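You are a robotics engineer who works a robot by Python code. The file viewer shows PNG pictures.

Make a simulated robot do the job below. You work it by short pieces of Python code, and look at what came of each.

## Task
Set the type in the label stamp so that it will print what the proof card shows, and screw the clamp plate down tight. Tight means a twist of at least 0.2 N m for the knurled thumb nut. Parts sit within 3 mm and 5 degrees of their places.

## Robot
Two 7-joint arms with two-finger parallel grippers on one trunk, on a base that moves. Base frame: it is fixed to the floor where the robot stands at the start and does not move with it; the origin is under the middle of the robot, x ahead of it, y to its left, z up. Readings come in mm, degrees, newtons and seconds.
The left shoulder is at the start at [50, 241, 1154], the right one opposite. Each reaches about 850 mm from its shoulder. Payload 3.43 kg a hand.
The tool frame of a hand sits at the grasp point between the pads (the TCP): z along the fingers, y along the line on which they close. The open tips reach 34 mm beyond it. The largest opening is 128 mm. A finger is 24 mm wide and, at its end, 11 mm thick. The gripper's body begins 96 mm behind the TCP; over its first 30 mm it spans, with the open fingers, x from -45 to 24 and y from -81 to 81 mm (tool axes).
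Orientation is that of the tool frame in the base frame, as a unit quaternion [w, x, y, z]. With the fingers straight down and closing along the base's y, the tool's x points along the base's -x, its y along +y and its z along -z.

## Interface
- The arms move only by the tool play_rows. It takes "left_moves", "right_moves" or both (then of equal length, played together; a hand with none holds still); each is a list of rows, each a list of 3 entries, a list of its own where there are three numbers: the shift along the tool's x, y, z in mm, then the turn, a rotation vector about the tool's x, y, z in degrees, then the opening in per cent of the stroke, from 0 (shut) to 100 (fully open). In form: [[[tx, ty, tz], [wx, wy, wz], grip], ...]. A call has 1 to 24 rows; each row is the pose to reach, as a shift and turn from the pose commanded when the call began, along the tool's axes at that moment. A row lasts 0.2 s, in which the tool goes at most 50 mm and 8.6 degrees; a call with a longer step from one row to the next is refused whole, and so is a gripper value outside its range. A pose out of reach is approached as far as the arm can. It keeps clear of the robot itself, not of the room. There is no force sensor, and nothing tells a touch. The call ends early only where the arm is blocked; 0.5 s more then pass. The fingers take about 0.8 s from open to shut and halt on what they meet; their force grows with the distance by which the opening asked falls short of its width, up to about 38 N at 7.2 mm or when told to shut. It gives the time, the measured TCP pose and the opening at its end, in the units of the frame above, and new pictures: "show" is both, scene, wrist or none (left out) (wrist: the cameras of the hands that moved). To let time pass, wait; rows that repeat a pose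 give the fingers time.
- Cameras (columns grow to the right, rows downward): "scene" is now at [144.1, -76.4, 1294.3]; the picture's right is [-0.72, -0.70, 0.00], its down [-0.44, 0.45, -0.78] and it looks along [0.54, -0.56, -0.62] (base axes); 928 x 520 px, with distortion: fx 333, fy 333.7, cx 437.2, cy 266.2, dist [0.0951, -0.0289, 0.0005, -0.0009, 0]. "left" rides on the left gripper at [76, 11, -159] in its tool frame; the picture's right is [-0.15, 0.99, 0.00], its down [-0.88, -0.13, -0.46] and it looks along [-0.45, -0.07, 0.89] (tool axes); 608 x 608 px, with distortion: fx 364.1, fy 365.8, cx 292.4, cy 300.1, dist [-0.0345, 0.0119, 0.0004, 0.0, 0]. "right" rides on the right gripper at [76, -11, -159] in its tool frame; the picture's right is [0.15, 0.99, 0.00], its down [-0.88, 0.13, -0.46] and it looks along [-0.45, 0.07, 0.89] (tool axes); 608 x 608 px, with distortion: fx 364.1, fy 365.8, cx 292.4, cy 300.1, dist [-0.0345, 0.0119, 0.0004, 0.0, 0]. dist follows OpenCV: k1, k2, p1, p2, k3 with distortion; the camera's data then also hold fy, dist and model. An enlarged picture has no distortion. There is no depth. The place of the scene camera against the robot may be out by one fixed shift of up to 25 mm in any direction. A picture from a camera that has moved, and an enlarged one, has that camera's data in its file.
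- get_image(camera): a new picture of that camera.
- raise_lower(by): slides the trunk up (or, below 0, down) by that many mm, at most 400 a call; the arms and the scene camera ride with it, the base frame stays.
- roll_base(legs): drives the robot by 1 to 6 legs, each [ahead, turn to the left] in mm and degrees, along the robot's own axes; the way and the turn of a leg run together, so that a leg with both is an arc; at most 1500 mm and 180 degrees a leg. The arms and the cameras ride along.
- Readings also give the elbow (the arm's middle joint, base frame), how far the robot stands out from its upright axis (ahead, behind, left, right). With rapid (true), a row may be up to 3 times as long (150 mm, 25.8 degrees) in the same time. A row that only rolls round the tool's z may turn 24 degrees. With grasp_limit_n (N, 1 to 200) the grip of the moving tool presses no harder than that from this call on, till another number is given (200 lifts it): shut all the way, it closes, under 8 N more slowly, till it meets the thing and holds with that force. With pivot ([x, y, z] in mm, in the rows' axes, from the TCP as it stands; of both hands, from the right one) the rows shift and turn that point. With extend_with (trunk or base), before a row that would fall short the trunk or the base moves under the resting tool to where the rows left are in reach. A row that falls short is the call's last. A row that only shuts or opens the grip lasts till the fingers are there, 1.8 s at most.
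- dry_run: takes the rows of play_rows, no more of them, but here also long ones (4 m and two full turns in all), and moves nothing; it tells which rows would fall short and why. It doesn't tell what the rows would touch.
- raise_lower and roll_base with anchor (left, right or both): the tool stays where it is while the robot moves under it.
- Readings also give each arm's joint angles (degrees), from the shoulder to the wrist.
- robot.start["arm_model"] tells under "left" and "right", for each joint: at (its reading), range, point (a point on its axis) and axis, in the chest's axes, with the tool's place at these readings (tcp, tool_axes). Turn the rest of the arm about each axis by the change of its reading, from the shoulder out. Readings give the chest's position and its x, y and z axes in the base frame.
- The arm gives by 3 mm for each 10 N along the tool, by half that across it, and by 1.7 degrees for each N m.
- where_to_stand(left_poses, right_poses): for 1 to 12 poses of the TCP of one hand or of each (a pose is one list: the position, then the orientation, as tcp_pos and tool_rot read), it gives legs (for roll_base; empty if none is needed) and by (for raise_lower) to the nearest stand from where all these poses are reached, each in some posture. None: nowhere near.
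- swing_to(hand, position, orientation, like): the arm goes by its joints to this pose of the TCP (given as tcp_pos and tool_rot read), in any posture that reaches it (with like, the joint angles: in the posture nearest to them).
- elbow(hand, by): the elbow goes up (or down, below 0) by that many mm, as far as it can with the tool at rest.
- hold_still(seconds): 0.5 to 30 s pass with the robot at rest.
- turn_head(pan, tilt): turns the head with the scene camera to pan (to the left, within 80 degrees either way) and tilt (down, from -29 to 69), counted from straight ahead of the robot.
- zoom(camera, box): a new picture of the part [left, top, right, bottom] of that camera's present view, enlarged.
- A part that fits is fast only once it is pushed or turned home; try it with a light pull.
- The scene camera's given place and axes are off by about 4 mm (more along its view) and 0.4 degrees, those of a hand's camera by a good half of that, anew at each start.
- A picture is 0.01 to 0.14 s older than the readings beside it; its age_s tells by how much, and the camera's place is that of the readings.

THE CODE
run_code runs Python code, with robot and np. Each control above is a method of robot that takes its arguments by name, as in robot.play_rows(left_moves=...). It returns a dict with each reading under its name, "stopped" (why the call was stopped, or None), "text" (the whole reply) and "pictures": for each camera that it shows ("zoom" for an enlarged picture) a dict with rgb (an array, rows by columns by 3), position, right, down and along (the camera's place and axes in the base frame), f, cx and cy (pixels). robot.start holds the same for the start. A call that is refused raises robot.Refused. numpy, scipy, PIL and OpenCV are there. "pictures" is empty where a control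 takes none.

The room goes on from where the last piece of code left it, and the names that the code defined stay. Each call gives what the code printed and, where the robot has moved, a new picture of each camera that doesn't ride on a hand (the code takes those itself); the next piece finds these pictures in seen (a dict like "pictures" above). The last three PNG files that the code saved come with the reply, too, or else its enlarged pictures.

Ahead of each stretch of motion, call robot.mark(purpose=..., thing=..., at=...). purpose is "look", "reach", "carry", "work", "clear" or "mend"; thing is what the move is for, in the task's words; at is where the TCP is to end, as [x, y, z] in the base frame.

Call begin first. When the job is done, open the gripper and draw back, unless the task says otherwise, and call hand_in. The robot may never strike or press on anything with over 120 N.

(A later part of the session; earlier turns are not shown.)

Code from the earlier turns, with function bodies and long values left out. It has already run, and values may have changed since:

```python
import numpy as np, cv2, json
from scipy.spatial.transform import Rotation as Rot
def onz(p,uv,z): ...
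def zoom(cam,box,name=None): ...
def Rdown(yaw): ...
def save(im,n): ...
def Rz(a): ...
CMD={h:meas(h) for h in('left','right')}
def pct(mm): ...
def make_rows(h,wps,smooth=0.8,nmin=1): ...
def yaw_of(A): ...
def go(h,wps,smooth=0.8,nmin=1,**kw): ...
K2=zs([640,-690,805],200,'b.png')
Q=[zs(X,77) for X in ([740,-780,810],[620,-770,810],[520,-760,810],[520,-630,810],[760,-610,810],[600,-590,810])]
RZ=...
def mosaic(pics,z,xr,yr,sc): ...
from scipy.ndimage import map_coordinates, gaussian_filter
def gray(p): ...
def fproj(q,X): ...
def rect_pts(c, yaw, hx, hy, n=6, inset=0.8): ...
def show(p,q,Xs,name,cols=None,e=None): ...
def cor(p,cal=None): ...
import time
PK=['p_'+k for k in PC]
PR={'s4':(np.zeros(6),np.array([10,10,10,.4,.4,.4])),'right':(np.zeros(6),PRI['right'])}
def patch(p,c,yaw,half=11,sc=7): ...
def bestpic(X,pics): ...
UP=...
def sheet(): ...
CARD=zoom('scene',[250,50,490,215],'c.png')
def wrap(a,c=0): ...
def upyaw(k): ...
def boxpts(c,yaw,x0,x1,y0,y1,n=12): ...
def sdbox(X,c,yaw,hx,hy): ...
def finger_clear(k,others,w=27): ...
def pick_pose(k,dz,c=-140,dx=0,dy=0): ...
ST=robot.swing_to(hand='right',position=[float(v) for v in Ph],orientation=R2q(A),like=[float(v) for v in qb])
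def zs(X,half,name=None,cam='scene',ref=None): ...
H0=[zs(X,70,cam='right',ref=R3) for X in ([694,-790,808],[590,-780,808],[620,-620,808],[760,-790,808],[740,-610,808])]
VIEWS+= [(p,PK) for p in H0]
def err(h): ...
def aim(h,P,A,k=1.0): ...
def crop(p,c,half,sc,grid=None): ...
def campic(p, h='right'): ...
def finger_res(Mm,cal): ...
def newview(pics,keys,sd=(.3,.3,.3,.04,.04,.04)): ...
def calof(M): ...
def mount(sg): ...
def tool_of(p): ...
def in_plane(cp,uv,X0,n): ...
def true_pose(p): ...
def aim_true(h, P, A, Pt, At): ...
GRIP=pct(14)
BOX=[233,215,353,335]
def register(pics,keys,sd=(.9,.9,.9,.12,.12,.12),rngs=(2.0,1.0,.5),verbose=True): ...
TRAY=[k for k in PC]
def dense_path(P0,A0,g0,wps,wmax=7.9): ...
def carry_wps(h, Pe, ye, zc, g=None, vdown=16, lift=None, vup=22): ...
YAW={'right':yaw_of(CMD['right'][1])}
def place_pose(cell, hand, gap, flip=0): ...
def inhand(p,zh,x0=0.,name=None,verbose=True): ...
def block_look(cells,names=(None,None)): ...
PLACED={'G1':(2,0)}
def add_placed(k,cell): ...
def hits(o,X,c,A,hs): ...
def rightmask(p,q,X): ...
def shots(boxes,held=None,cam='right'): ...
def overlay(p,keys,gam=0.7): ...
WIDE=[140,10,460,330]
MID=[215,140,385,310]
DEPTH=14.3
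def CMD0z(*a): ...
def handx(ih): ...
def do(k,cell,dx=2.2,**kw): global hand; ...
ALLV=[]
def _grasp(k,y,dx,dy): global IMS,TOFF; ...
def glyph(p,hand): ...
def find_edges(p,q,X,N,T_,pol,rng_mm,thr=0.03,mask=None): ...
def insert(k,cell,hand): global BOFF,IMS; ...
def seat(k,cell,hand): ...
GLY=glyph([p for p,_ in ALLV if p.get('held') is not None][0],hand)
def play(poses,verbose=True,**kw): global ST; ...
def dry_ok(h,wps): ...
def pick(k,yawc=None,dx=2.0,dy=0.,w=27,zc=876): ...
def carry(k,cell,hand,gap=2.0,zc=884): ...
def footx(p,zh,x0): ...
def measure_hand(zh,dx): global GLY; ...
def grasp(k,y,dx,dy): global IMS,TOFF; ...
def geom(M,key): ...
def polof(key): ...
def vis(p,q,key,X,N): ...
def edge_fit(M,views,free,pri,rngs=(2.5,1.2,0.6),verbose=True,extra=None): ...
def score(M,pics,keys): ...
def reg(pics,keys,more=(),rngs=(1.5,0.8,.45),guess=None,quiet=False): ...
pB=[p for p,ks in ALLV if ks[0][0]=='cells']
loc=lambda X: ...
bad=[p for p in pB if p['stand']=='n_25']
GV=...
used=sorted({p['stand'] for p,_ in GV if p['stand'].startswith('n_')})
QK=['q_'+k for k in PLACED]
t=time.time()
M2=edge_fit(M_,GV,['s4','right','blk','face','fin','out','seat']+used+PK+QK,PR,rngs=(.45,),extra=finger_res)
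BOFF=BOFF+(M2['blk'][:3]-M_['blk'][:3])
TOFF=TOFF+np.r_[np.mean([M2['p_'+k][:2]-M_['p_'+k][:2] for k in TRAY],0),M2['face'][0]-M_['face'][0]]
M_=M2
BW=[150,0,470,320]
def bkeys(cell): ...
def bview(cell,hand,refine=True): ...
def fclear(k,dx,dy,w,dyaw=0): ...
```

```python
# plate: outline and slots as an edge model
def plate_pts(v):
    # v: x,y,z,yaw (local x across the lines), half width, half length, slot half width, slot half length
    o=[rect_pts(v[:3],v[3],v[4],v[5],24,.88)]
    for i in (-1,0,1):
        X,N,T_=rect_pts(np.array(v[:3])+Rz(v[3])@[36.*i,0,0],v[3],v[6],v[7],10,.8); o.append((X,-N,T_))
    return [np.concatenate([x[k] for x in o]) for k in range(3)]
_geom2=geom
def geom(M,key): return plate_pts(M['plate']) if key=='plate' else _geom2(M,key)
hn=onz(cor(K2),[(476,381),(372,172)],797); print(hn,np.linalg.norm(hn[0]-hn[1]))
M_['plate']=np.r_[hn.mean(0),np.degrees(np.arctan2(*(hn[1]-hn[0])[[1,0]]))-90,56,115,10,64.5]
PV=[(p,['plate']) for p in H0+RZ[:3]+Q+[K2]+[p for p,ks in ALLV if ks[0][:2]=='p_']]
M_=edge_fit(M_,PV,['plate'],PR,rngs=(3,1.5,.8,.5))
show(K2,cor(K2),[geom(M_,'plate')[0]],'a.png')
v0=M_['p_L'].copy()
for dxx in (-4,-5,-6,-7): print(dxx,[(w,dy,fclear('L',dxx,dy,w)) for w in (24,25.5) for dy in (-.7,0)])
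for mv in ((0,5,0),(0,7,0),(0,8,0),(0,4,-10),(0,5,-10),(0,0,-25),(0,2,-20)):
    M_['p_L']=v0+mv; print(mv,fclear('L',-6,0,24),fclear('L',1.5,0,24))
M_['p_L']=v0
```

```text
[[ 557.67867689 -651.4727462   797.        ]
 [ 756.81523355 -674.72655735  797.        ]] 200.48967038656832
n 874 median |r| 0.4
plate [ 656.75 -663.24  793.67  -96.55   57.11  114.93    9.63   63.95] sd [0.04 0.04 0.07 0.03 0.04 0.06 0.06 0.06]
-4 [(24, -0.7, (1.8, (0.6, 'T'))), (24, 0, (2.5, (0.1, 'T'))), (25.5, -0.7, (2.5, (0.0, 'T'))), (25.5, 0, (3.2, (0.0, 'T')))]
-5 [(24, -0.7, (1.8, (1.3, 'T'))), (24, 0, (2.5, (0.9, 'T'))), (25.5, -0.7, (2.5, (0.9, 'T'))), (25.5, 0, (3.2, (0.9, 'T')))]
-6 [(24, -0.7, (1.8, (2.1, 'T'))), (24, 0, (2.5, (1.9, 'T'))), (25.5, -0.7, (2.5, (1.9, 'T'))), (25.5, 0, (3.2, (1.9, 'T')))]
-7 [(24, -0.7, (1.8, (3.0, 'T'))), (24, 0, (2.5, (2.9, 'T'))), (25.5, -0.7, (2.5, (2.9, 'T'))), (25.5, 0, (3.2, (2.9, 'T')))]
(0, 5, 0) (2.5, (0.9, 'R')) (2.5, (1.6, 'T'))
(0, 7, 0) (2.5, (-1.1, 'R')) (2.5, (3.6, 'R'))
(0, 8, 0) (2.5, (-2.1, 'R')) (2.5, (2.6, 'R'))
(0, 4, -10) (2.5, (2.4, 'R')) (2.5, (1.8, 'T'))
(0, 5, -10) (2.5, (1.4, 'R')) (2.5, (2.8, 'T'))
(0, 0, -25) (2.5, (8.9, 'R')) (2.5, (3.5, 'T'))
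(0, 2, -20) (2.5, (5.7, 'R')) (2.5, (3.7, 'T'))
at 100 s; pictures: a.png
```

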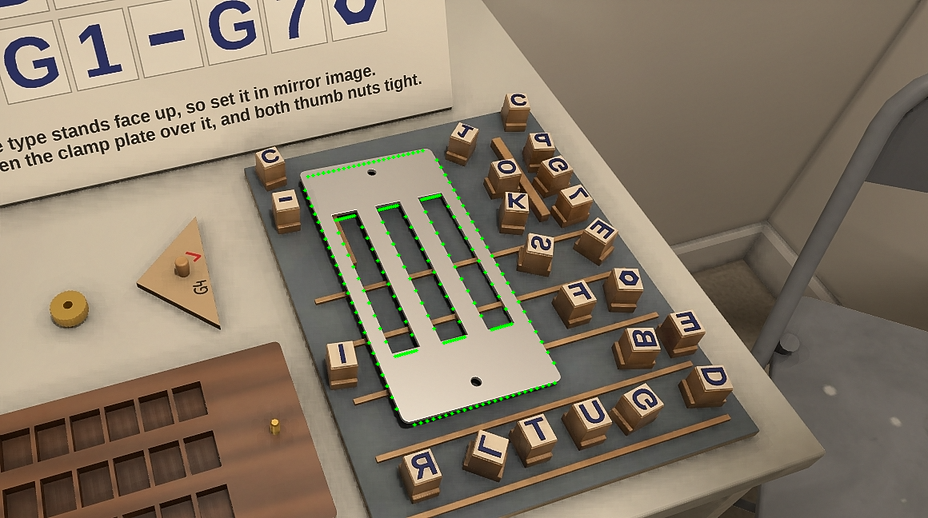

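```python
k='L'; P,A,y=pick_pose(k,8,c=-165,dx=-6.5)
robot.mark(purpose='reach',thing='type L',at=[float(v) for v in P-[0,0,20]])
wps=carry_wps('right',P-TOFF,y,876,g=pct(25),lift=CMD['right'][0][2]+26,vdown=24,vup=22)
if dry_ok('right',wps+[(P-[0,0,23],A,None),(P-[0,0,23],Rdown(y-22),None)]):
    go('right',wps,smooth=0.9); YAW['right']=y
    pics=shots([MID,WIDE]); keys=['p_'+j for j in TRAY]; PR['p_L']=(M_['p_L'].copy(),np.array([.6,.6,2.])); PR['p_T']=(M_['p_T'].copy(),np.array([.6,.6,2.]))
    Pt,At,n,per=reg(pics,keys,more=['p_L','p_T'],guess=TOFF); save(np.hstack([overlay(p,keys) for p in pics]),'a.png')
    print(M_['p_L'],M_['p_T'],fclear('L',-6.5,0,25),(Pt-P).round(2))
```

```text
right t 104.1 P [ 504.  -624.7  855.2] dP [-0.6  0.6  0.4] dR [-0.17  0.19 -0.14] yaw 134.6 open 25.3 q [61.1, 50.9, -73.6, 130.7, -107.7, 96.7, 113.5] cz 1159.1
  reg [65, 68, 81, 65] 101 med 0.11 off [ 0.03 -0.13 -0.61 -0.03 -0.03 -0.  ] true-cmd [-1.52  0.68 -0.48] poor {}
[ 508.94997628 -629.6494045    44.7868705 ] [ 506.48117848 -661.66885521   -6.56217155] (3.0, (2.5, 'T')) [-1.41 -0.08 -0.64]
at 104 s; pictures: scene, a.png
```

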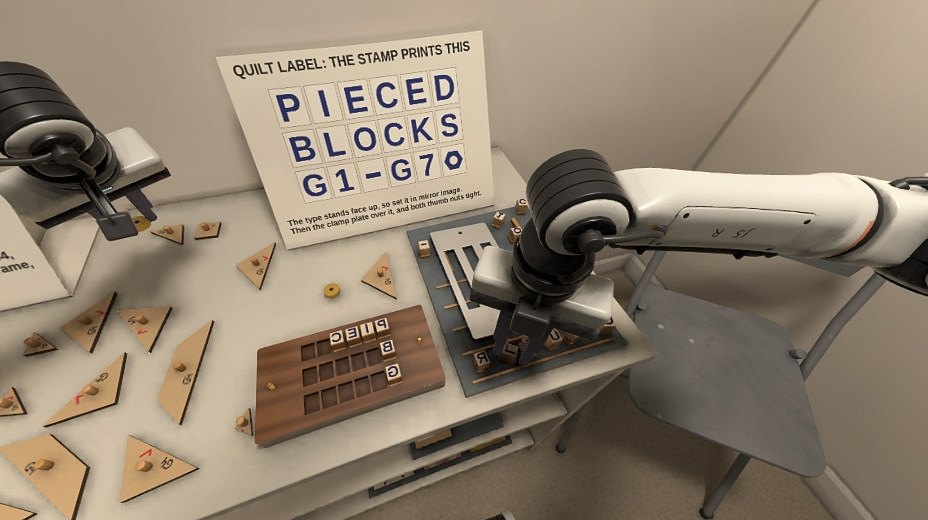

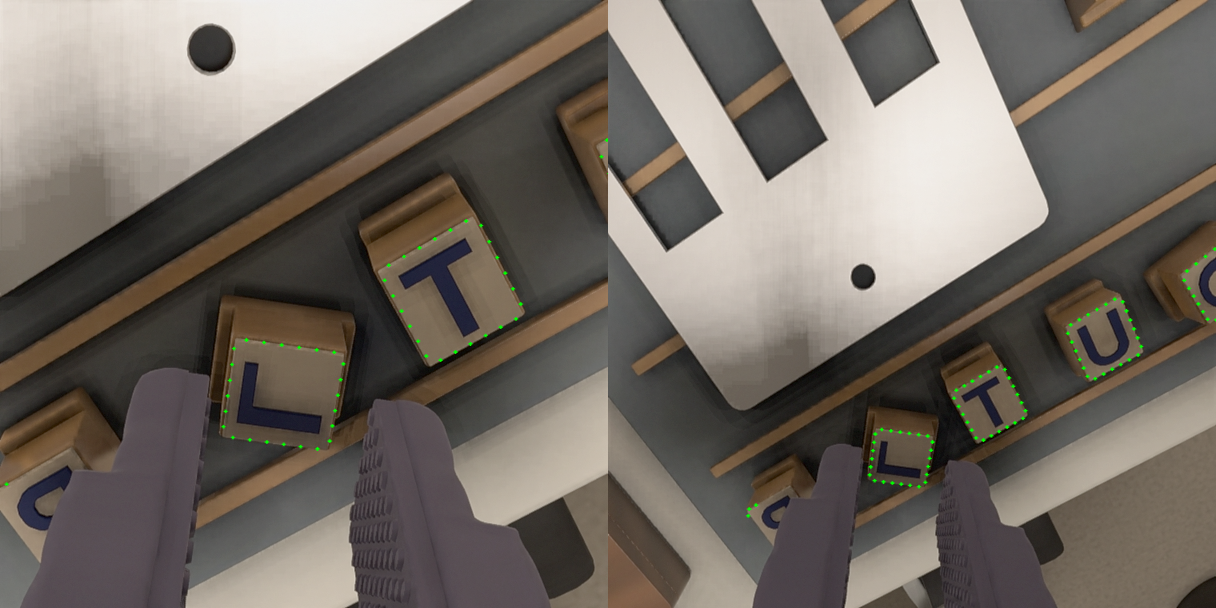

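```python
P,A,_=pick_pose('L',-12.5,c=y,dx=-6.5); Pc_,Ac_=aim_true('right',P,A,Pt,At); off=Pc_-P; yc=y+wrap(yaw_of(Ac_)-y)
ps=make_rows('right',[(Pc_+[0,0,16],Ac_,None,6),(Pc_,Ac_,None,10)],smooth=0.6)
play({'right':ps+[(Pc_,Ac_,GRIP)]})
a=shots([BOX])[0]
if 17<ST['right_opening']<19:
    c0=Pc_+Ac_@[6.5,0,0]; c1=c0+[0,2,0]; W25=pct(25.5)
    robot.mark(purpose='work',thing='type L (turn it clear of the T)',at=[float(v) for v in c1])
    ps=[]
    for s_,dz in ((.2,1.2),(.55,1.5),(.88,1.0),(1,0)):
        A_=Rdown(yc-22*s_); ps.append((c0+(c1-c0)*s_-A_@[6.5,0,0]+[0,0,dz],A_,GRIP))
    ps.append((ps[-1][0],A_,W25))
    P2=c1+A_@[1.8,0,0]-[0,0,1.2]
    ps+=[((ps[-1][0]+P2)/2,A_,W25),(P2,A_,W25)]
    play({'right':ps}); YAW['right']=yc-22
    b=shots([MID])[0]; save(np.hstack([a['rgb'],b['rgb']]),'a.png')
```

```text
right t 106.1 P [ 505.  -626.6  834.7] dP [-0.9 -0.9 -0.2] dR [-0.12  0.3   0.06] yaw 134.8 open 18.0 q [59.0, 50.8, -75.2, 129.3, -110.9, 94.7, 112.3] cz 1159.1
right t 108.4 P [ 510.9 -629.8  833.5] dP [-0.3  0.2 -0.2] dR [0.03 0.25 0.24] yaw 113.0 open 24.9 q [56.6, 50.7, -72.5, 128.0, -111.6, 95.4, 132.0] cz 1159.1
at 108 s; pictures: scene, a.png
```

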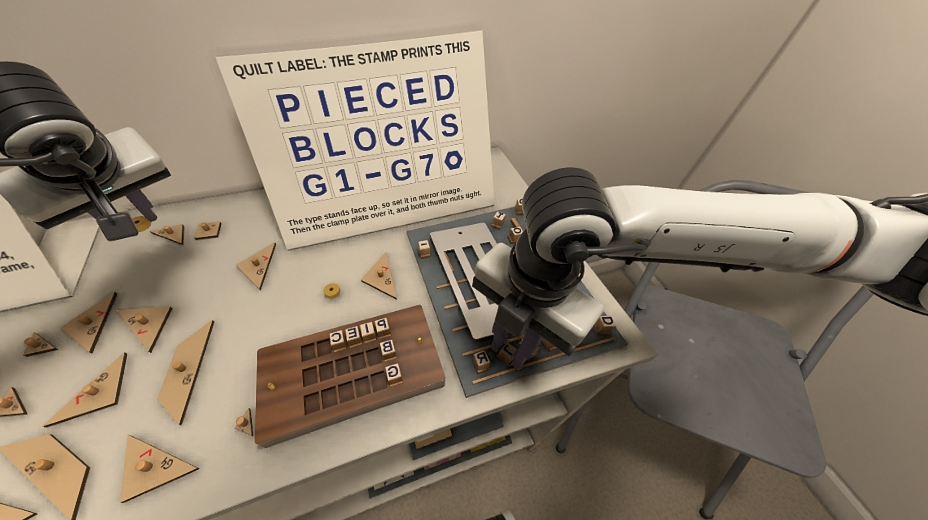

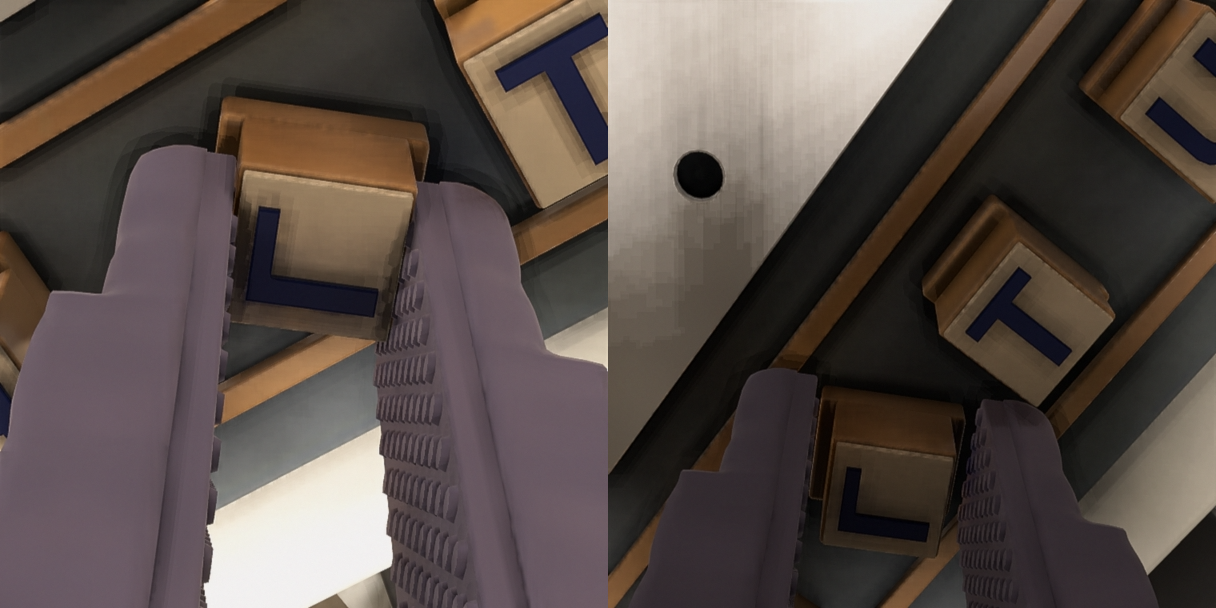

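```python
P0,A0=CMD['right']
robot.mark(purpose='reach',thing='type L',at=[float(v) for v in P0])
play({'right':[(P0,A0,GRIP)]}); TRAY.remove('L'); keys=['p_'+j for j in TRAY]
pics=shots([BOX,WIDE],held=np.array([-2,0,20.])); Pt2,At,n,per=reg(pics,keys,guess=np.array([-1.5,.7,-.3]))
zh=Pt2[2]-M_['face'][0]; print(zh); save(np.hstack([overlay(p,keys) for p in pics]),'a.png')
hand=measure_hand(0.7*zh+0.3*20.3,2.0)
print(hand is not None and hand[0]<-0.9 and carry('L',(1,1),hand) and insert('L',(1,1),hand))
```

```text
right t 109.1 P [ 511.  -629.8  833.5] dP [-0.2  0.2 -0.2] dR [0.03 0.25 0.24] yaw 113.0 open 18.2 q [56.6, 50.7, -72.5, 128.0, -111.6, 95.4, 132.0] cz 1159.1
  reg [77, 77, 77, 77] 77 med 0.10 off [-0.11 -0.01 -2.25 -0.03 -0.04 -0.05] true-cmd [-1.03  0.68 -1.33] poor {}
19.446965357363865
  foot -1.93 16 far (-2.11, 14, 0.3) hand [-2.03  0.1  19.7 ] glyph [-2.4 -1.5 59.6]
right t 113.9 P [ 582.6 -447.9  852.2] dP [-0.2 -1.  -1.4] dR [-0.09 -0.08 -0.33] yaw -96.8 open 18.2 q [74.1, 13.8, -85.9, 102.1, -105.2, 93.5, -4.1] cz 1158.2
  reg [283, 283, 283, 283] 288 med 0.06 off [ 0.06 -0.15 -0.41  0.07 -0.02 -0.13] true-cmd [-1.2   1.07 -0.52] poor {}
  off pocket [-0.4  -0.13  1.32] yaw -0.14 slip [ 0.02 -0.02 -0.48]
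  reg [292, 292, 292, 292] 292 med 0.06 off [-0.29  0.07 -0.47  0.03 -0.01 -0.08] true-cmd [-0.99  1.36 -0.39] poor {}
  off pocket [ 0.06  0.29 -4.87] yaw 0.35 slip [-0.03  0.03 -1.45]
  released L [-0.11 -0.24 -0.16] t 116.0
True
at 116 s; pictures: scene, a.png, b.png, c.png
```

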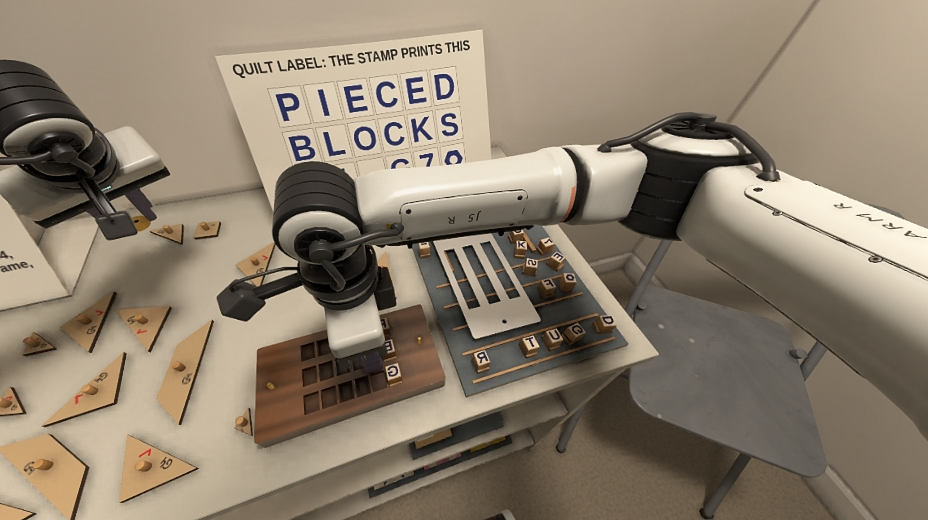

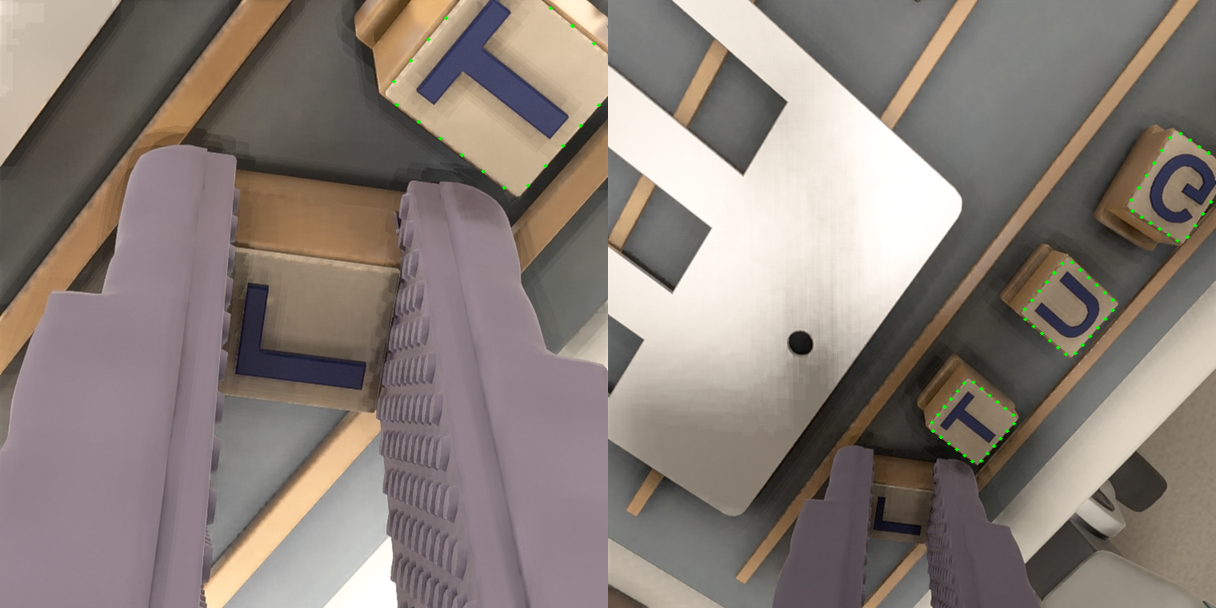

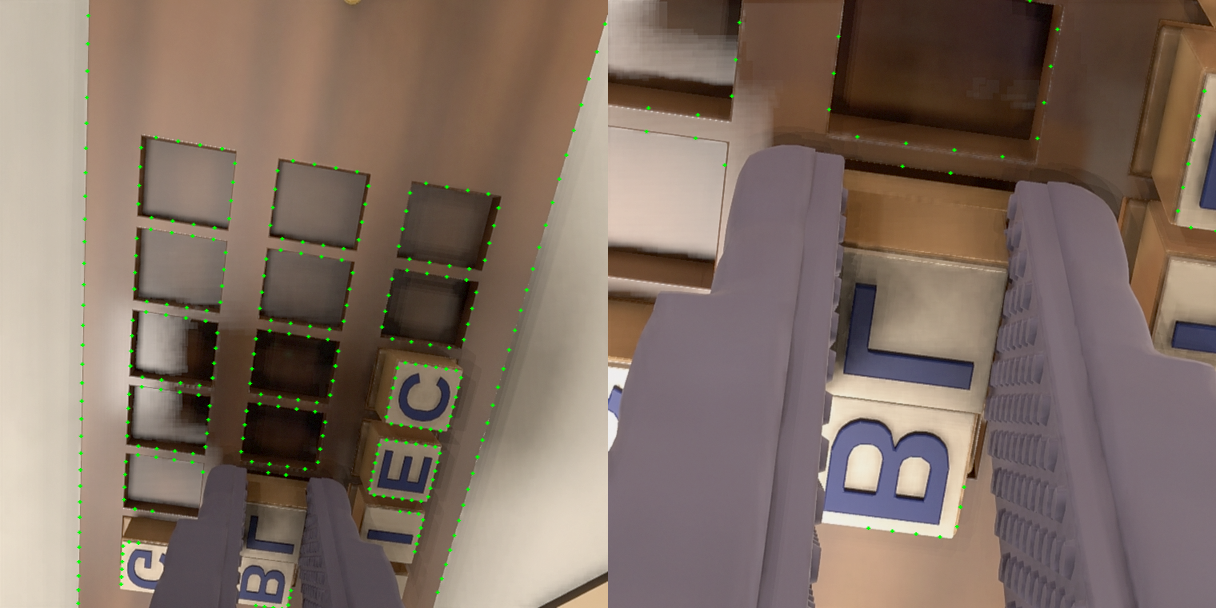

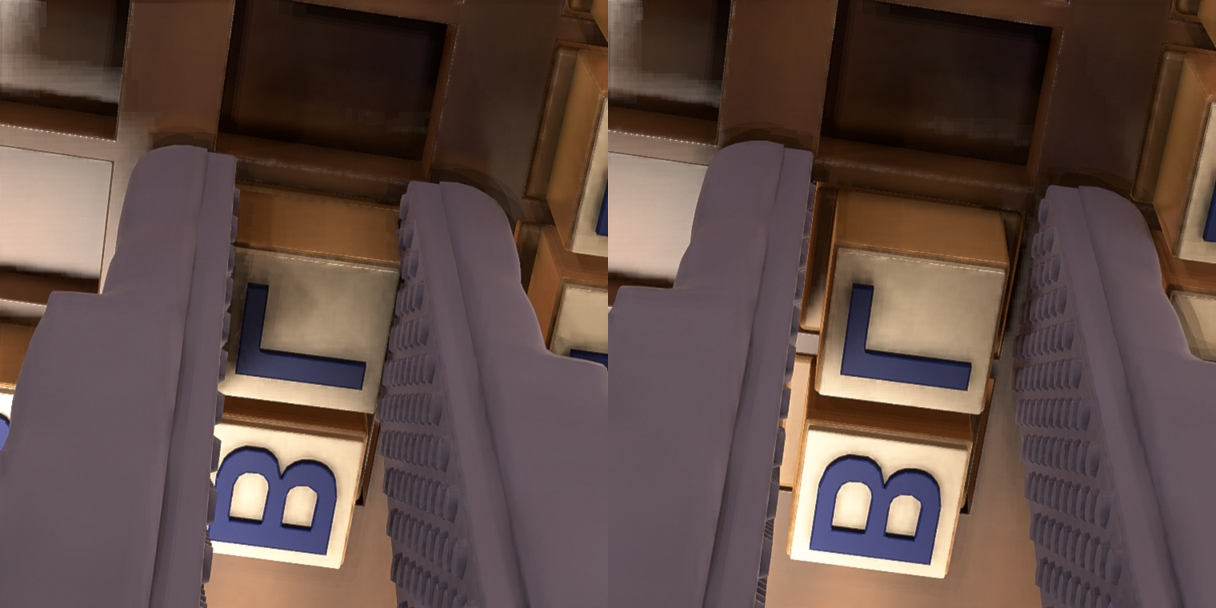

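```python
def cardcell(quad,n=220):
    Hm=cv2.getPerspectiveTransform(np.float32(quad),np.float32([[0,0],[n,0],[n,n],[0,n]])); return cv2.warpPerspective(CARD['rgb'],Hm,(n,n),flags=cv2.INTER_CUBIC)
cS=cardcell([(667,174),(748,161),(759,262),(682,277)]); cO=cardcell([(386,217),(477,203),(501,307),(412,324)]); cD=cardcell([(414,337),(502,321),(518,419),(433,437)])
def bestview(k):
    v=M_['p_'+k]; X=np.array([v[0],v[1],M_['face'][0]]); best=None
    for p,ks in ALLV+VIEWS:
        if p['cam']!='right' or 'p_'+k not in ks: continue
        q=cor(p); u=fproj(q,X)[0]; Xs=geom(M_,'p_'+k)[0]
        if (u<60).any() or (u>548).any() or not rightmask(p,q,Xs).all(): continue
        sc=p['f']/np.linalg.norm(q['position']-X)
        if best is None or sc>best[0]: best=(sc,p)
    return patch(best[1],X+[0,0,0.8],v[2]+UP[k],half=10,sc=11)[:,::-1] if best else np.zeros((220,220,3),np.uint8)
ims=[]
for k,cc in (('S',cS),('O',cO),('-',cD)):
    a=bestview(k); ims.append(np.hstack([cc,a,a[::-1,::-1]]))
    for nm,im in (('card',cc),('sort',a)):
        m=(im[...,2].astype(float)>im[...,0]*1.15); m[:15]=m[-15:]=False; m[:,:15]=m[:,-15:]=False; ys,xs=np.nonzero(m)
        if len(ys):
            mid=(ys.min()+ys.max())/2; print(k,nm,'top width',np.ptp(xs[ys<mid-10]) if k!='-' else 0,'bottom width',np.ptp(xs[ys>mid+10]) if k!='-' else 0,'centroid',xs.mean().round(1),ys.mean().round(1),'mid',mid)
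save(np.vstack(ims),'a.png')
```

```text
S card top width 131 bottom width 143 centroid 109.9 109.4 mid 108.5
S sort top width 125 bottom width 115 centroid 107.5 108.6 mid 110.0
O card top width 162 bottom width 160 centroid 103.2 108.5 mid 109.0
O sort top width 149 bottom width 150 centroid 108.8 110.9 mid 110.5
- card top width 0 bottom width 0 centroid 108.6 106.8 mid 107.0
at 116 s; pictures: a.png
```

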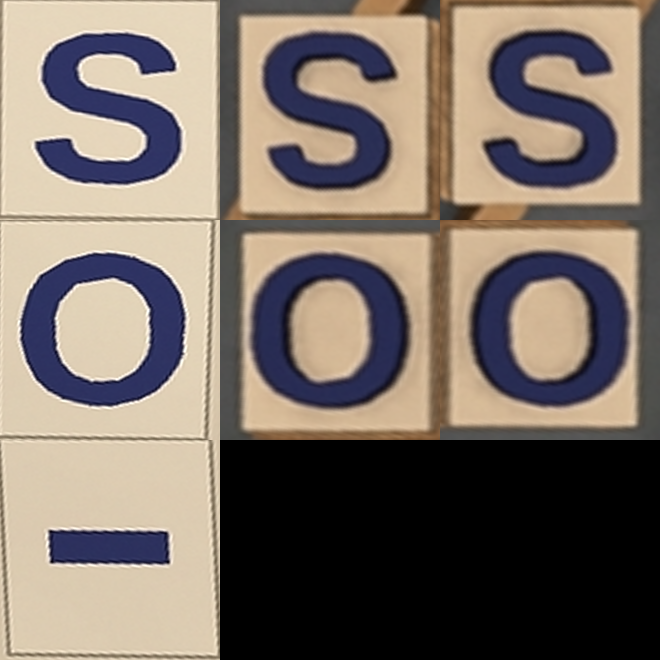

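```python
UP['S']=180
CZ=zoom('scene',[290,90,445,177]); save(CZ['rgb'],'b.png')
def odd(im,side=None):
    g=gaussian_filter(im.astype(float)@[.6,.4,0],0.8); m=g<(g.max()+g.min())/2; m[:12]=m[-12:]=False; m[:,:12]=m[:,-12:]=False
    ys,xs=np.nonzero(m); c=np.array([ys.mean(),xs.mean()]); th=np.arange(0,360,2.)*np.pi/180; rr=np.arange(10,98,.25); lo,hi=np.median(g[m]),np.median(g[~m])
    pr=map_coordinates(g,[c[0]+np.outer(np.sin(th),rr),c[1]+np.outer(np.cos(th),rr)],order=1); d=np.clip((hi-pr)/(hi-lo),0,1); out=[]
    for row in d:
        i=np.nonzero(row>.5)[0]; out.append((rr[i[0]],rr[i[-1]]))
    F=np.fft.rfft(np.array(out),axis=0); F[0::2]=0; F[1]=0; F[26:]=0; return np.fft.irfft(F,axis=0)
oc=odd(cO)
for p in [H0[0],H0[3],RZ[0],Q[0],Q[1]]:
    v=M_['p_O']; a=patch(p,[v[0],v[1],M_['face'][0]+.8],v[2],half=10,sc=11)[:,::-1]; o=odd(a)
    print([np.corrcoef(oc[:,i],o[:,i])[0,1].round(2) for i in (0,1)],oc.std(0).round(2),o.std(0).round(2))
print(fclear('S',2,0,27),fclear('O',2,0,27))
```

```text
[np.float64(0.13), np.float64(0.02)] [0.44 0.4 ] [0.97 6.  ]
[np.float64(0.13), np.float64(0.02)] [0.44 0.4 ] [0.86 5.92]
[np.float64(0.19), np.float64(0.11)] [0.44 0.4 ] [0.78 4.13]
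[np.float64(-0.31), np.float64(0.48)] [0.44 0.4 ] [0.75 4.34]
[np.float64(-0.3), np.float64(0.44)] [0.44 0.4 ] [0.65 4.26]
(4.0, (9.4, 'E1')) (4.0, (9.6, 'K'))
at 116 s; pictures: b.png
```

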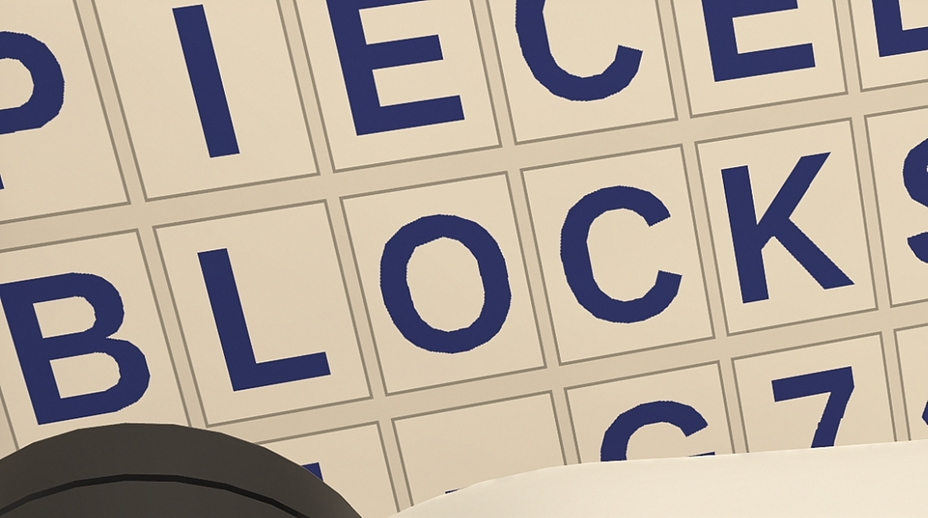

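```python
_grasp2=grasp
import types
def grasp(k,y,dx,dy):
    global TOFF,IMS
    pics=shots([MID,WIDE]); keys=['p_'+j for j in TRAY]; old=M_['p_'+k].copy(); PR['p_'+k]=(old,np.array([.6,.6,2.]))
    Pt,At,n,per=reg(pics,keys,more=['p_'+k],rngs=(1.5,1,.7),guess=TOFF); IMS=[overlay(pics[1],keys)]
    if per.get('p_'+k,0)<0.5 or n<20: print('sort not where mapped',per); save(np.hstack([overlay(pics[0],keys),IMS[0]]),'a.png'); return None
    to=Pt-CMD['right'][0]; TOFF=0.6*TOFF+0.4*to
    P,A,_=pick_pose(k,-DEPTH,c=y,dx=dx,dy=dy); Pc_,Ac_=aim_true('right',P,A,Pt,At)
    ps=make_rows('right',[(Pc_+[0,0,DEPTH+3],Ac_,None,8),(Pc_,Ac_,None,11)],smooth=0.6)
    r=play({'right':ps+[(Pc_,Ac_,GRIP)]},verbose=False); YAW['right']=y+wrap(yaw_of(Ac_)-y)
    TRAY.remove(k); keys=['p_'+j for j in TRAY]
    pics=shots([BOX,WIDE],held=np.array([-dx,0,20.])); Pt2=P
    try: Pt2,At,n,per=reg(pics,keys,guess=to)
    except Exception as e: n=0
    wt=0.7 if n>60 else 0.35 if n>8 else 0; zh=(1-wt)*P[2]+wt*Pt2[2]-M_['face'][0]
    print('  opening',ST['right_opening'],'zh %.2f'%zh,'(%.2f)'%(Pt2[2]-M_['face'][0])); IMS.append(pics[0]['rgb']); save(np.hstack(IMS),'a.png')
    if not 17<ST['right_opening']<19: print('odd grasp'); return None
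    h=measure_hand(zh,dx)
    if h is not None and h[0]>-0.6: print('fingers would meet the neighbour'); return None
    return h
print(do('O',(1,2),dx=2.3) and do('C2',(1,3),dx=2.3))
```

```text
== O (1, 2)
right t 119.2 P [ 702.9 -768.3  854.7] dP [ 0.2 -2.  -0.1] dR [ 0.22 -0.14 -0.09] yaw -10.7 open 26.9 q [78.4, 44.7, -83.9, 77.8, -97.5, 86.0, -144.5] cz 1158.2
  reg [187, 187, 187, 187] 189 med 0.04 off [-0.04 -1.16  1.   -0.08  0.   -0.06] true-cmd [-0.56 -0.52  0.51] poor {}
  reg [110, 110, 110, 110] 110 med 0.04 off [ 1.29 -0.26  0.13 -0.02 -0.08 -0.01] true-cmd [-0.4   0.89  0.55] poor {}
  opening 18.2 zh 19.73 (19.74)
  foot -1.71 16 far (-2.11, 14, 0.1) hand [-1.92  0.1  19.73] glyph [-0.2  0.2 97.9]
right t 124.4 P [ 584.8 -425.   853.7] dP [-0.6  0.6 -0.2] dR [ 0.    0.   -0.33] yaw -96.8 open 18.2 q [74.5, 9.7, -86.4, 98.5, -105.0, 93.1, -3.5] cz 1160.6
  reg [244, 244, 244, 168] 243 med 0.06 off [-0.31  0.53 -1.63  0.06 -0.02 -0.01] true-cmd [-0.87  1.93 -0.67] poor {}
  off pocket [0.13 0.79 1.51] yaw -0.11 slip [ 0.06 -0.02  0.83]
  reg [248, 248, 248, 248] 248 med 0.06 off [-1.02 -0.04 -0.26  0.03  0.03  0.02] true-cmd [-0.92  1.81 -0.36] poor {}
  off pocket [-0.2  -0.12 -4.69] yaw -0.03 slip [ 0.05 -0.    0.27]
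  released O [ 0.79  0.04 -1.02] t 126.3
== C2 (1, 3)
right hand would fall short: row 21, 22, 23, 24 (row 21: joint 7 at its end (1 is at the shoulder); short by 4.0 mm and 76.0 degrees; another posture of the arm reaches the last pose; with extend_with the robot looks for a place from which the rows are in reach)
False
at 126 s; pictures: scene, a.png, b.png, c.png
```

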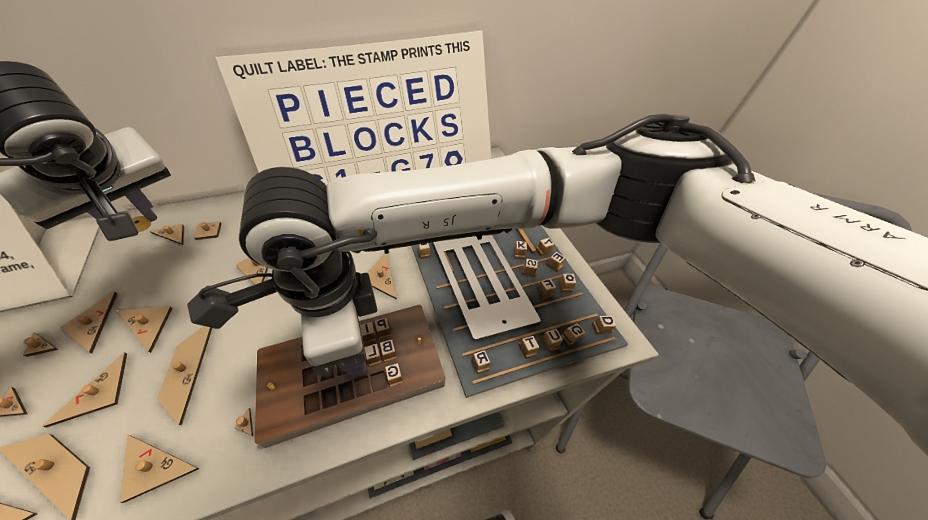

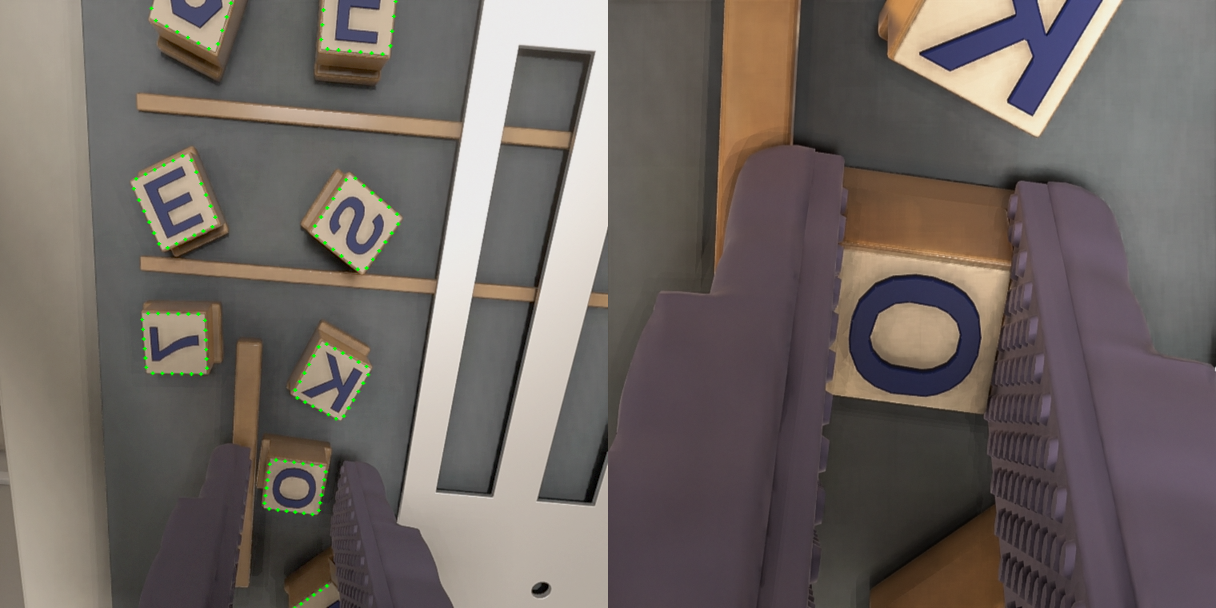

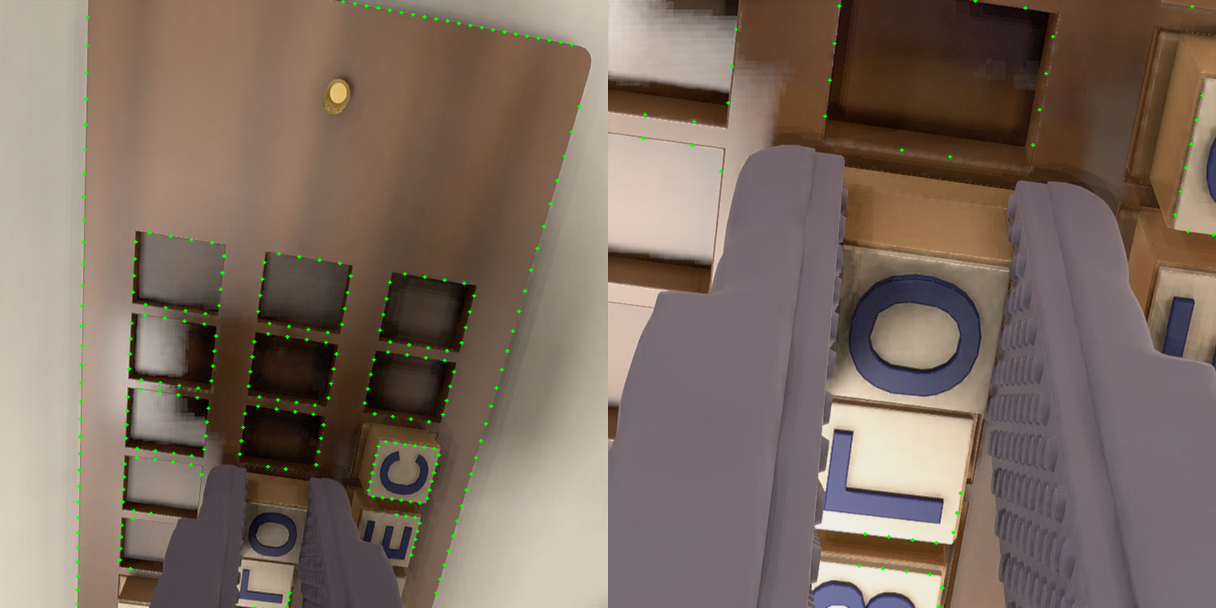

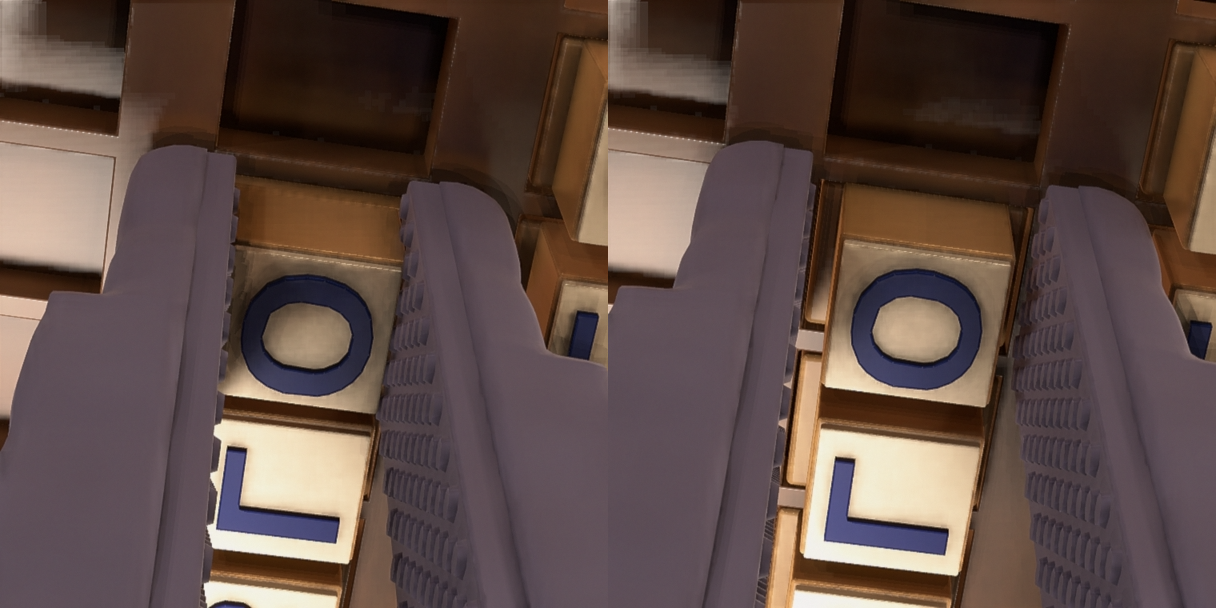

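```python
def rel_rows(h,poses):
    P0,A0=CMD[h]; out=[]; prev=np.zeros(3)
    for P,A,g in poses:
        rv=np.degrees(Rot.from_matrix(A0.T@A).as_rotvec()); a=np.linalg.norm(rv)
        if a>1e-6: rv=min((rv*(a+360*k)/a for k in (-1,0,1)),key=lambda c:np.linalg.norm(c-prev))
        prev=rv; out.append([[float(v) for v in A0.T@(P-P0)],[float(v) for v in rv],float(np.clip(g,0,100))])
    return out
print(do('C2',(1,3),dx=2.3))
```

```text
== C2 (1, 3)
right t 132.3 P [ 767.7 -821.7  853.8] dP [-0.3 -0.7 -0.9] dR [0.25 0.03 0.07] yaw 67.0 open 26.9 q [74.5, 31.0, -67.5, 45.3, -109.1, 90.6, 116.5] cz 1160.6
  reg [37, 37, 36, 37] 35 med 0.08 off [ 0.2   0.63 -0.29  0.02 -0.   -0.01] true-cmd [-0.17 -0.05  0.2 ] poor {}
  reg [0, 0, 0, 0] 0 med 9.00 off [ 0. -0. -0.  0.  0.  0.] true-cmd [0.05 1.2  0.73] poor {}
  opening 18.2 zh 19.70 (20.23)
  foot -1.92 16 far (-2.26, 14, 0.2) hand [-2.1  0.1 19.7] glyph [-1.   0.2 80.8]
right t 140.4 P [ 587.7 -404.6  853.6] dP [-0.1 -0.2 -0.5] dR [ 0.24 -0.09  0.15] yaw -96.3 open 18.2 q [74.9, 6.1, -86.8, 95.3, -104.9, 92.6, -3.3] cz 1160.6
  reg [183, 181, 183, 159] 191 med 0.09 off [ 0.04  0.53 -0.42  0.02 -0.02 -0.1 ] true-cmd [-0.6   1.23 -0.48] poor {'out': 0.48}
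  off pocket [ 0.33 -0.3   1.94] yaw 0.17 slip [ 0.04 -0.06 -1.58]
  reg [188, 188, 188, 171] 188 med 0.09 off [-1.22 -0.53 -0.76 -0.04  0.02 -0.11] true-cmd [-0.69  1.15  0.37] poor {'out': 0.47}
  off pocket [-0.24 -0.09 -4.15] yaw 0.13 slip [ 0.01 -0.   -2.4 ]
  released C2 [ 0.09 -0.05 -2.35] t 142.5
True
at 143 s; pictures: scene, a.png, b.png, c.png
```

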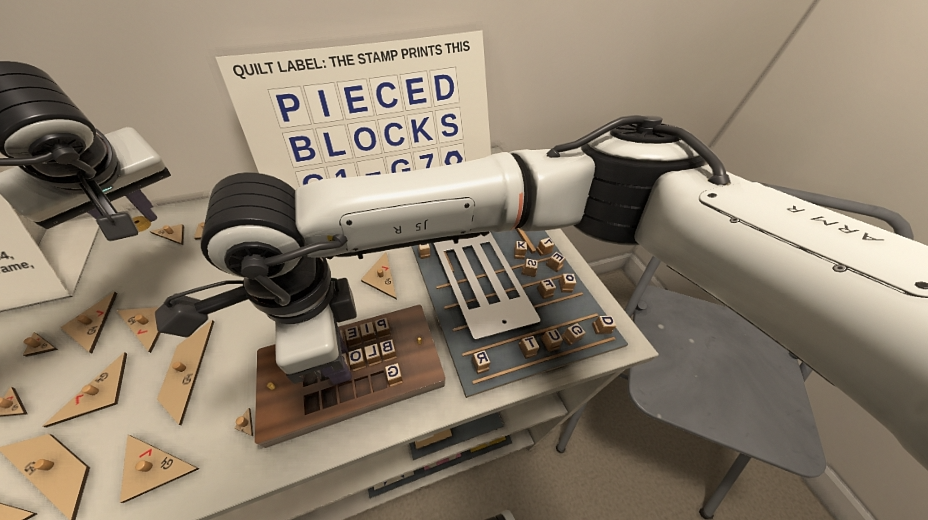

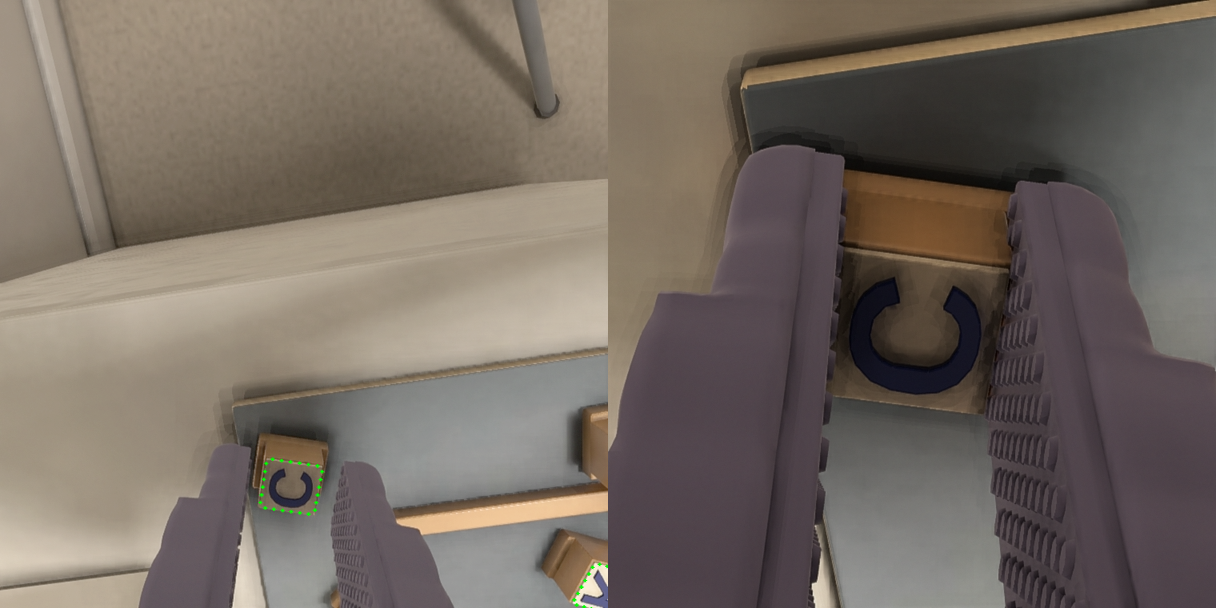

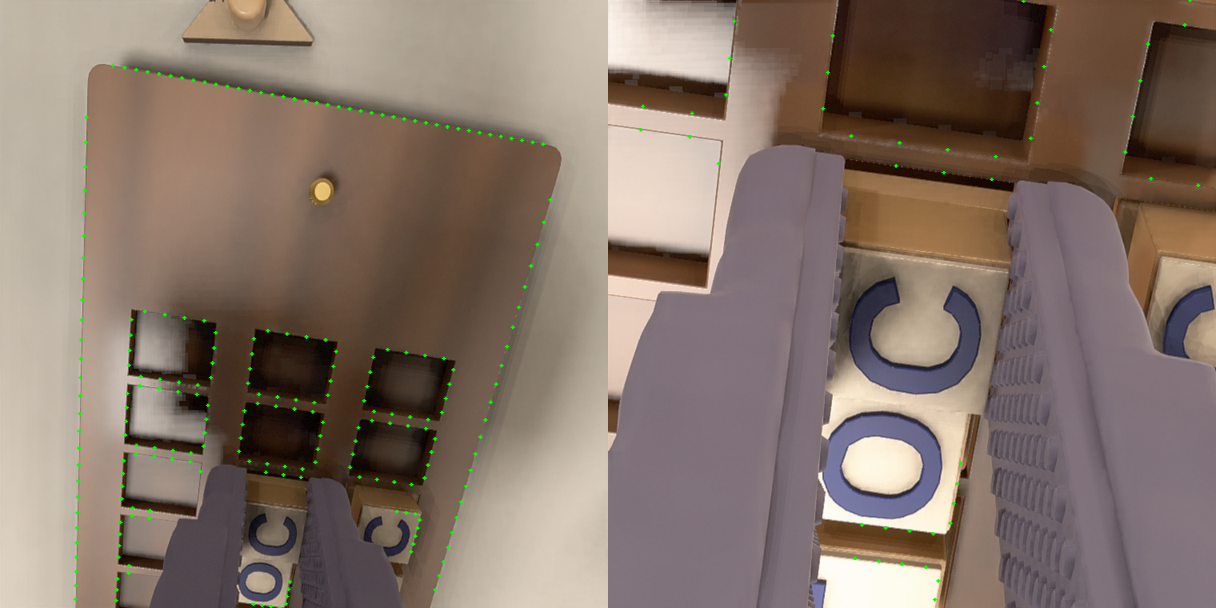

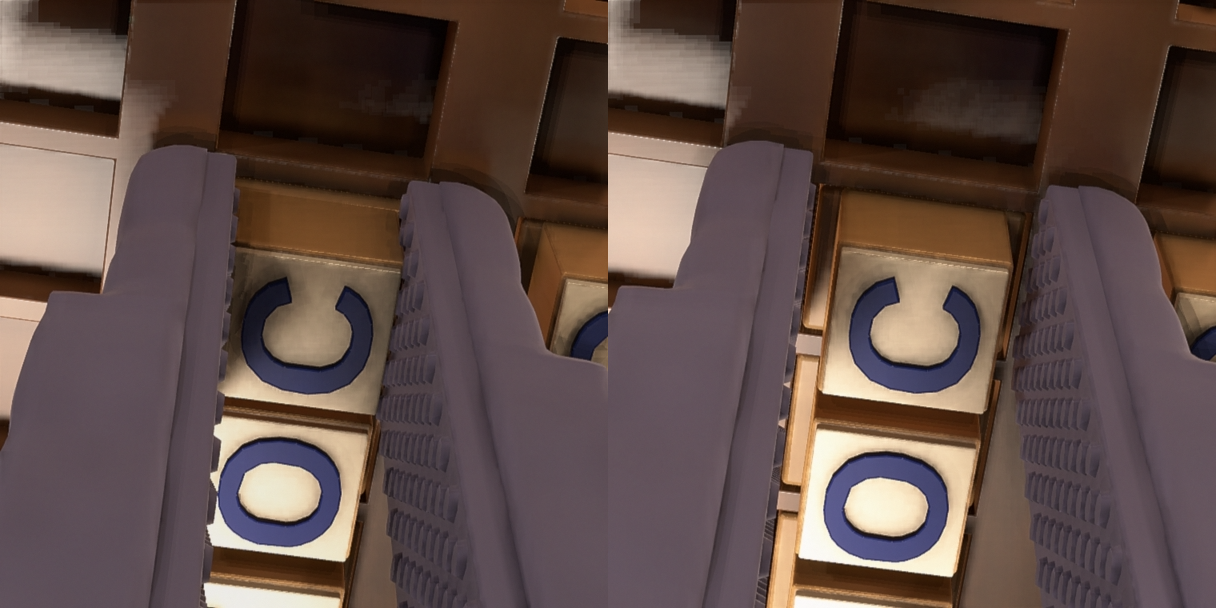

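```python
print(fclear('K',2.3,0,26),fclear('1',2.3,0,27))
assert fclear('K',2.3,0,26)[1][0]>3
print(do('K',(1,4),dx=2.3,w=26) and do('1',(2,1),dx=2.3))
```

```text
(3.5, (6.0, 'S')) (4.0, (43.3, 'K'))
== K (1, 4)
right t 148.8 P [ 670.4 -756.   854.6] dP [ 0.1 -0.2 -0.1] dR [ 0.31 -0.09  0.05] yaw 59.6 open 25.0 q [64.0, 46.6, -64.1, 87.9, -107.6, 95.2, 148.8] cz 1160.6
  reg [197, 197, 197, 197] 216 med 0.07 off [ 1.63 -0.15 -0.6  -0.01 -0.11 -0.08] true-cmd [-0.38  0.61  0.31] poor {}
  reg [95, 95, 95, 95] 95 med 0.07 off [ 0.1  -0.39  1.1   0.01 -0.04  0.06] true-cmd [-0.65  0.13 -0.77] poor {}
  opening 18.1 zh 18.95 (18.63)
  foot -2.68 16 far (-3.02, 14, 0.3) hand [-2.86  0.1  18.95] glyph [-2.   0.3 90.5]
right t 156.9 P [ 589.5 -382.1  852.9] dP [-0.7 -0.  -0.5] dR [-0.01 -0.16 -0.33] yaw -96.8 open 18.0 q [75.0, 1.8, -87.2, 91.1, -105.1, 92.5, -2.7] cz 1160.6
  reg [132, 132, 132, 133] 135 med 0.09 off [-0.94 -0.32  0.98 -0.07  0.02 -0.02] true-cmd [-0.52  1.6  -0.84] poor {'out': 0.48}
  off pocket [0.25 0.21 1.61] yaw -0.15 slip [ 0.15 -0.13  2.98]
  reg [146, 146, 146, 145] 146 med 0.08 off [ 0.54  0.96  0.61  0.02 -0.04 -0.01] true-cmd [-0.74  1.29 -0.03] poor {'out': 0.47}
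  off pocket [-0.37 -0.3  -4.19] yaw 0.39 slip [ 0.14 -0.12  2.78]
  released K [0.48 0.01 3.14] t 158.8
== 1 (2, 1)
right t 165.9 P [ 751.6 -758.   853.6] dP [-0.   0.3 -1.1] dR [0.07 0.14 0.26] yaw 37.2 open 25.9 q [70.0, 31.7, -64.1, 60.8, -112.0, 94.5, 159.2] cz 1160.6
  reg [72, 72, 72, 72] 74 med 0.05 off [-0.04  0.87 -0.18  0.04  0.02 -0.05] true-cmd [-0.27  0.82 -0.15] poor {}
  reg [31, 31, 31, 31] 31 med 0.02 off [ 0.43  0.86 -0.19  0.05 -0.03 -0.02] true-cmd [-0.34  0.84 -0.52] poor {}
  opening 17.9 zh 19.57 (19.33)
  foot -2.43 16 far (-2.51, 14, 0.2) hand [-2.48  0.1  19.57] glyph [-0.3 -0.6 61.9]
right t 174.8 P [ 546.5 -441.3  853. ] dP [-0.4  1.4 -1.2] dR [ 0.    0.   -0.17] yaw -96.6 open 17.9 q [73.2, 14.2, -86.7, 109.1, -105.8, 94.5, 2.4] cz 1160.6
  reg [292, 292, 294, 292] 311 med 0.07 off [ 0.5   0.15 -1.04  0.02 -0.   -0.08] true-cmd [-1.26  0.99 -0.14] poor {}
  off pocket [-0.62 -0.5   2.51] yaw -0.18 slip [0.02 0.04 0.87]
  reg [304, 304, 304, 304] 304 med 0.06 off [-0.86  0.56  0.16  0.04  0.04 -0.12] true-cmd [-0.9   1.17 -0.11] poor {}
  off pocket [ 0.21  0.18 -4.97] yaw 0.35 slip [ 0.01  0.11 -0.44]
  released 1 [0.   0.07 0.41] t 176.7
True
at 177 s; pictures: scene, a.png, b.png, c.png
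```

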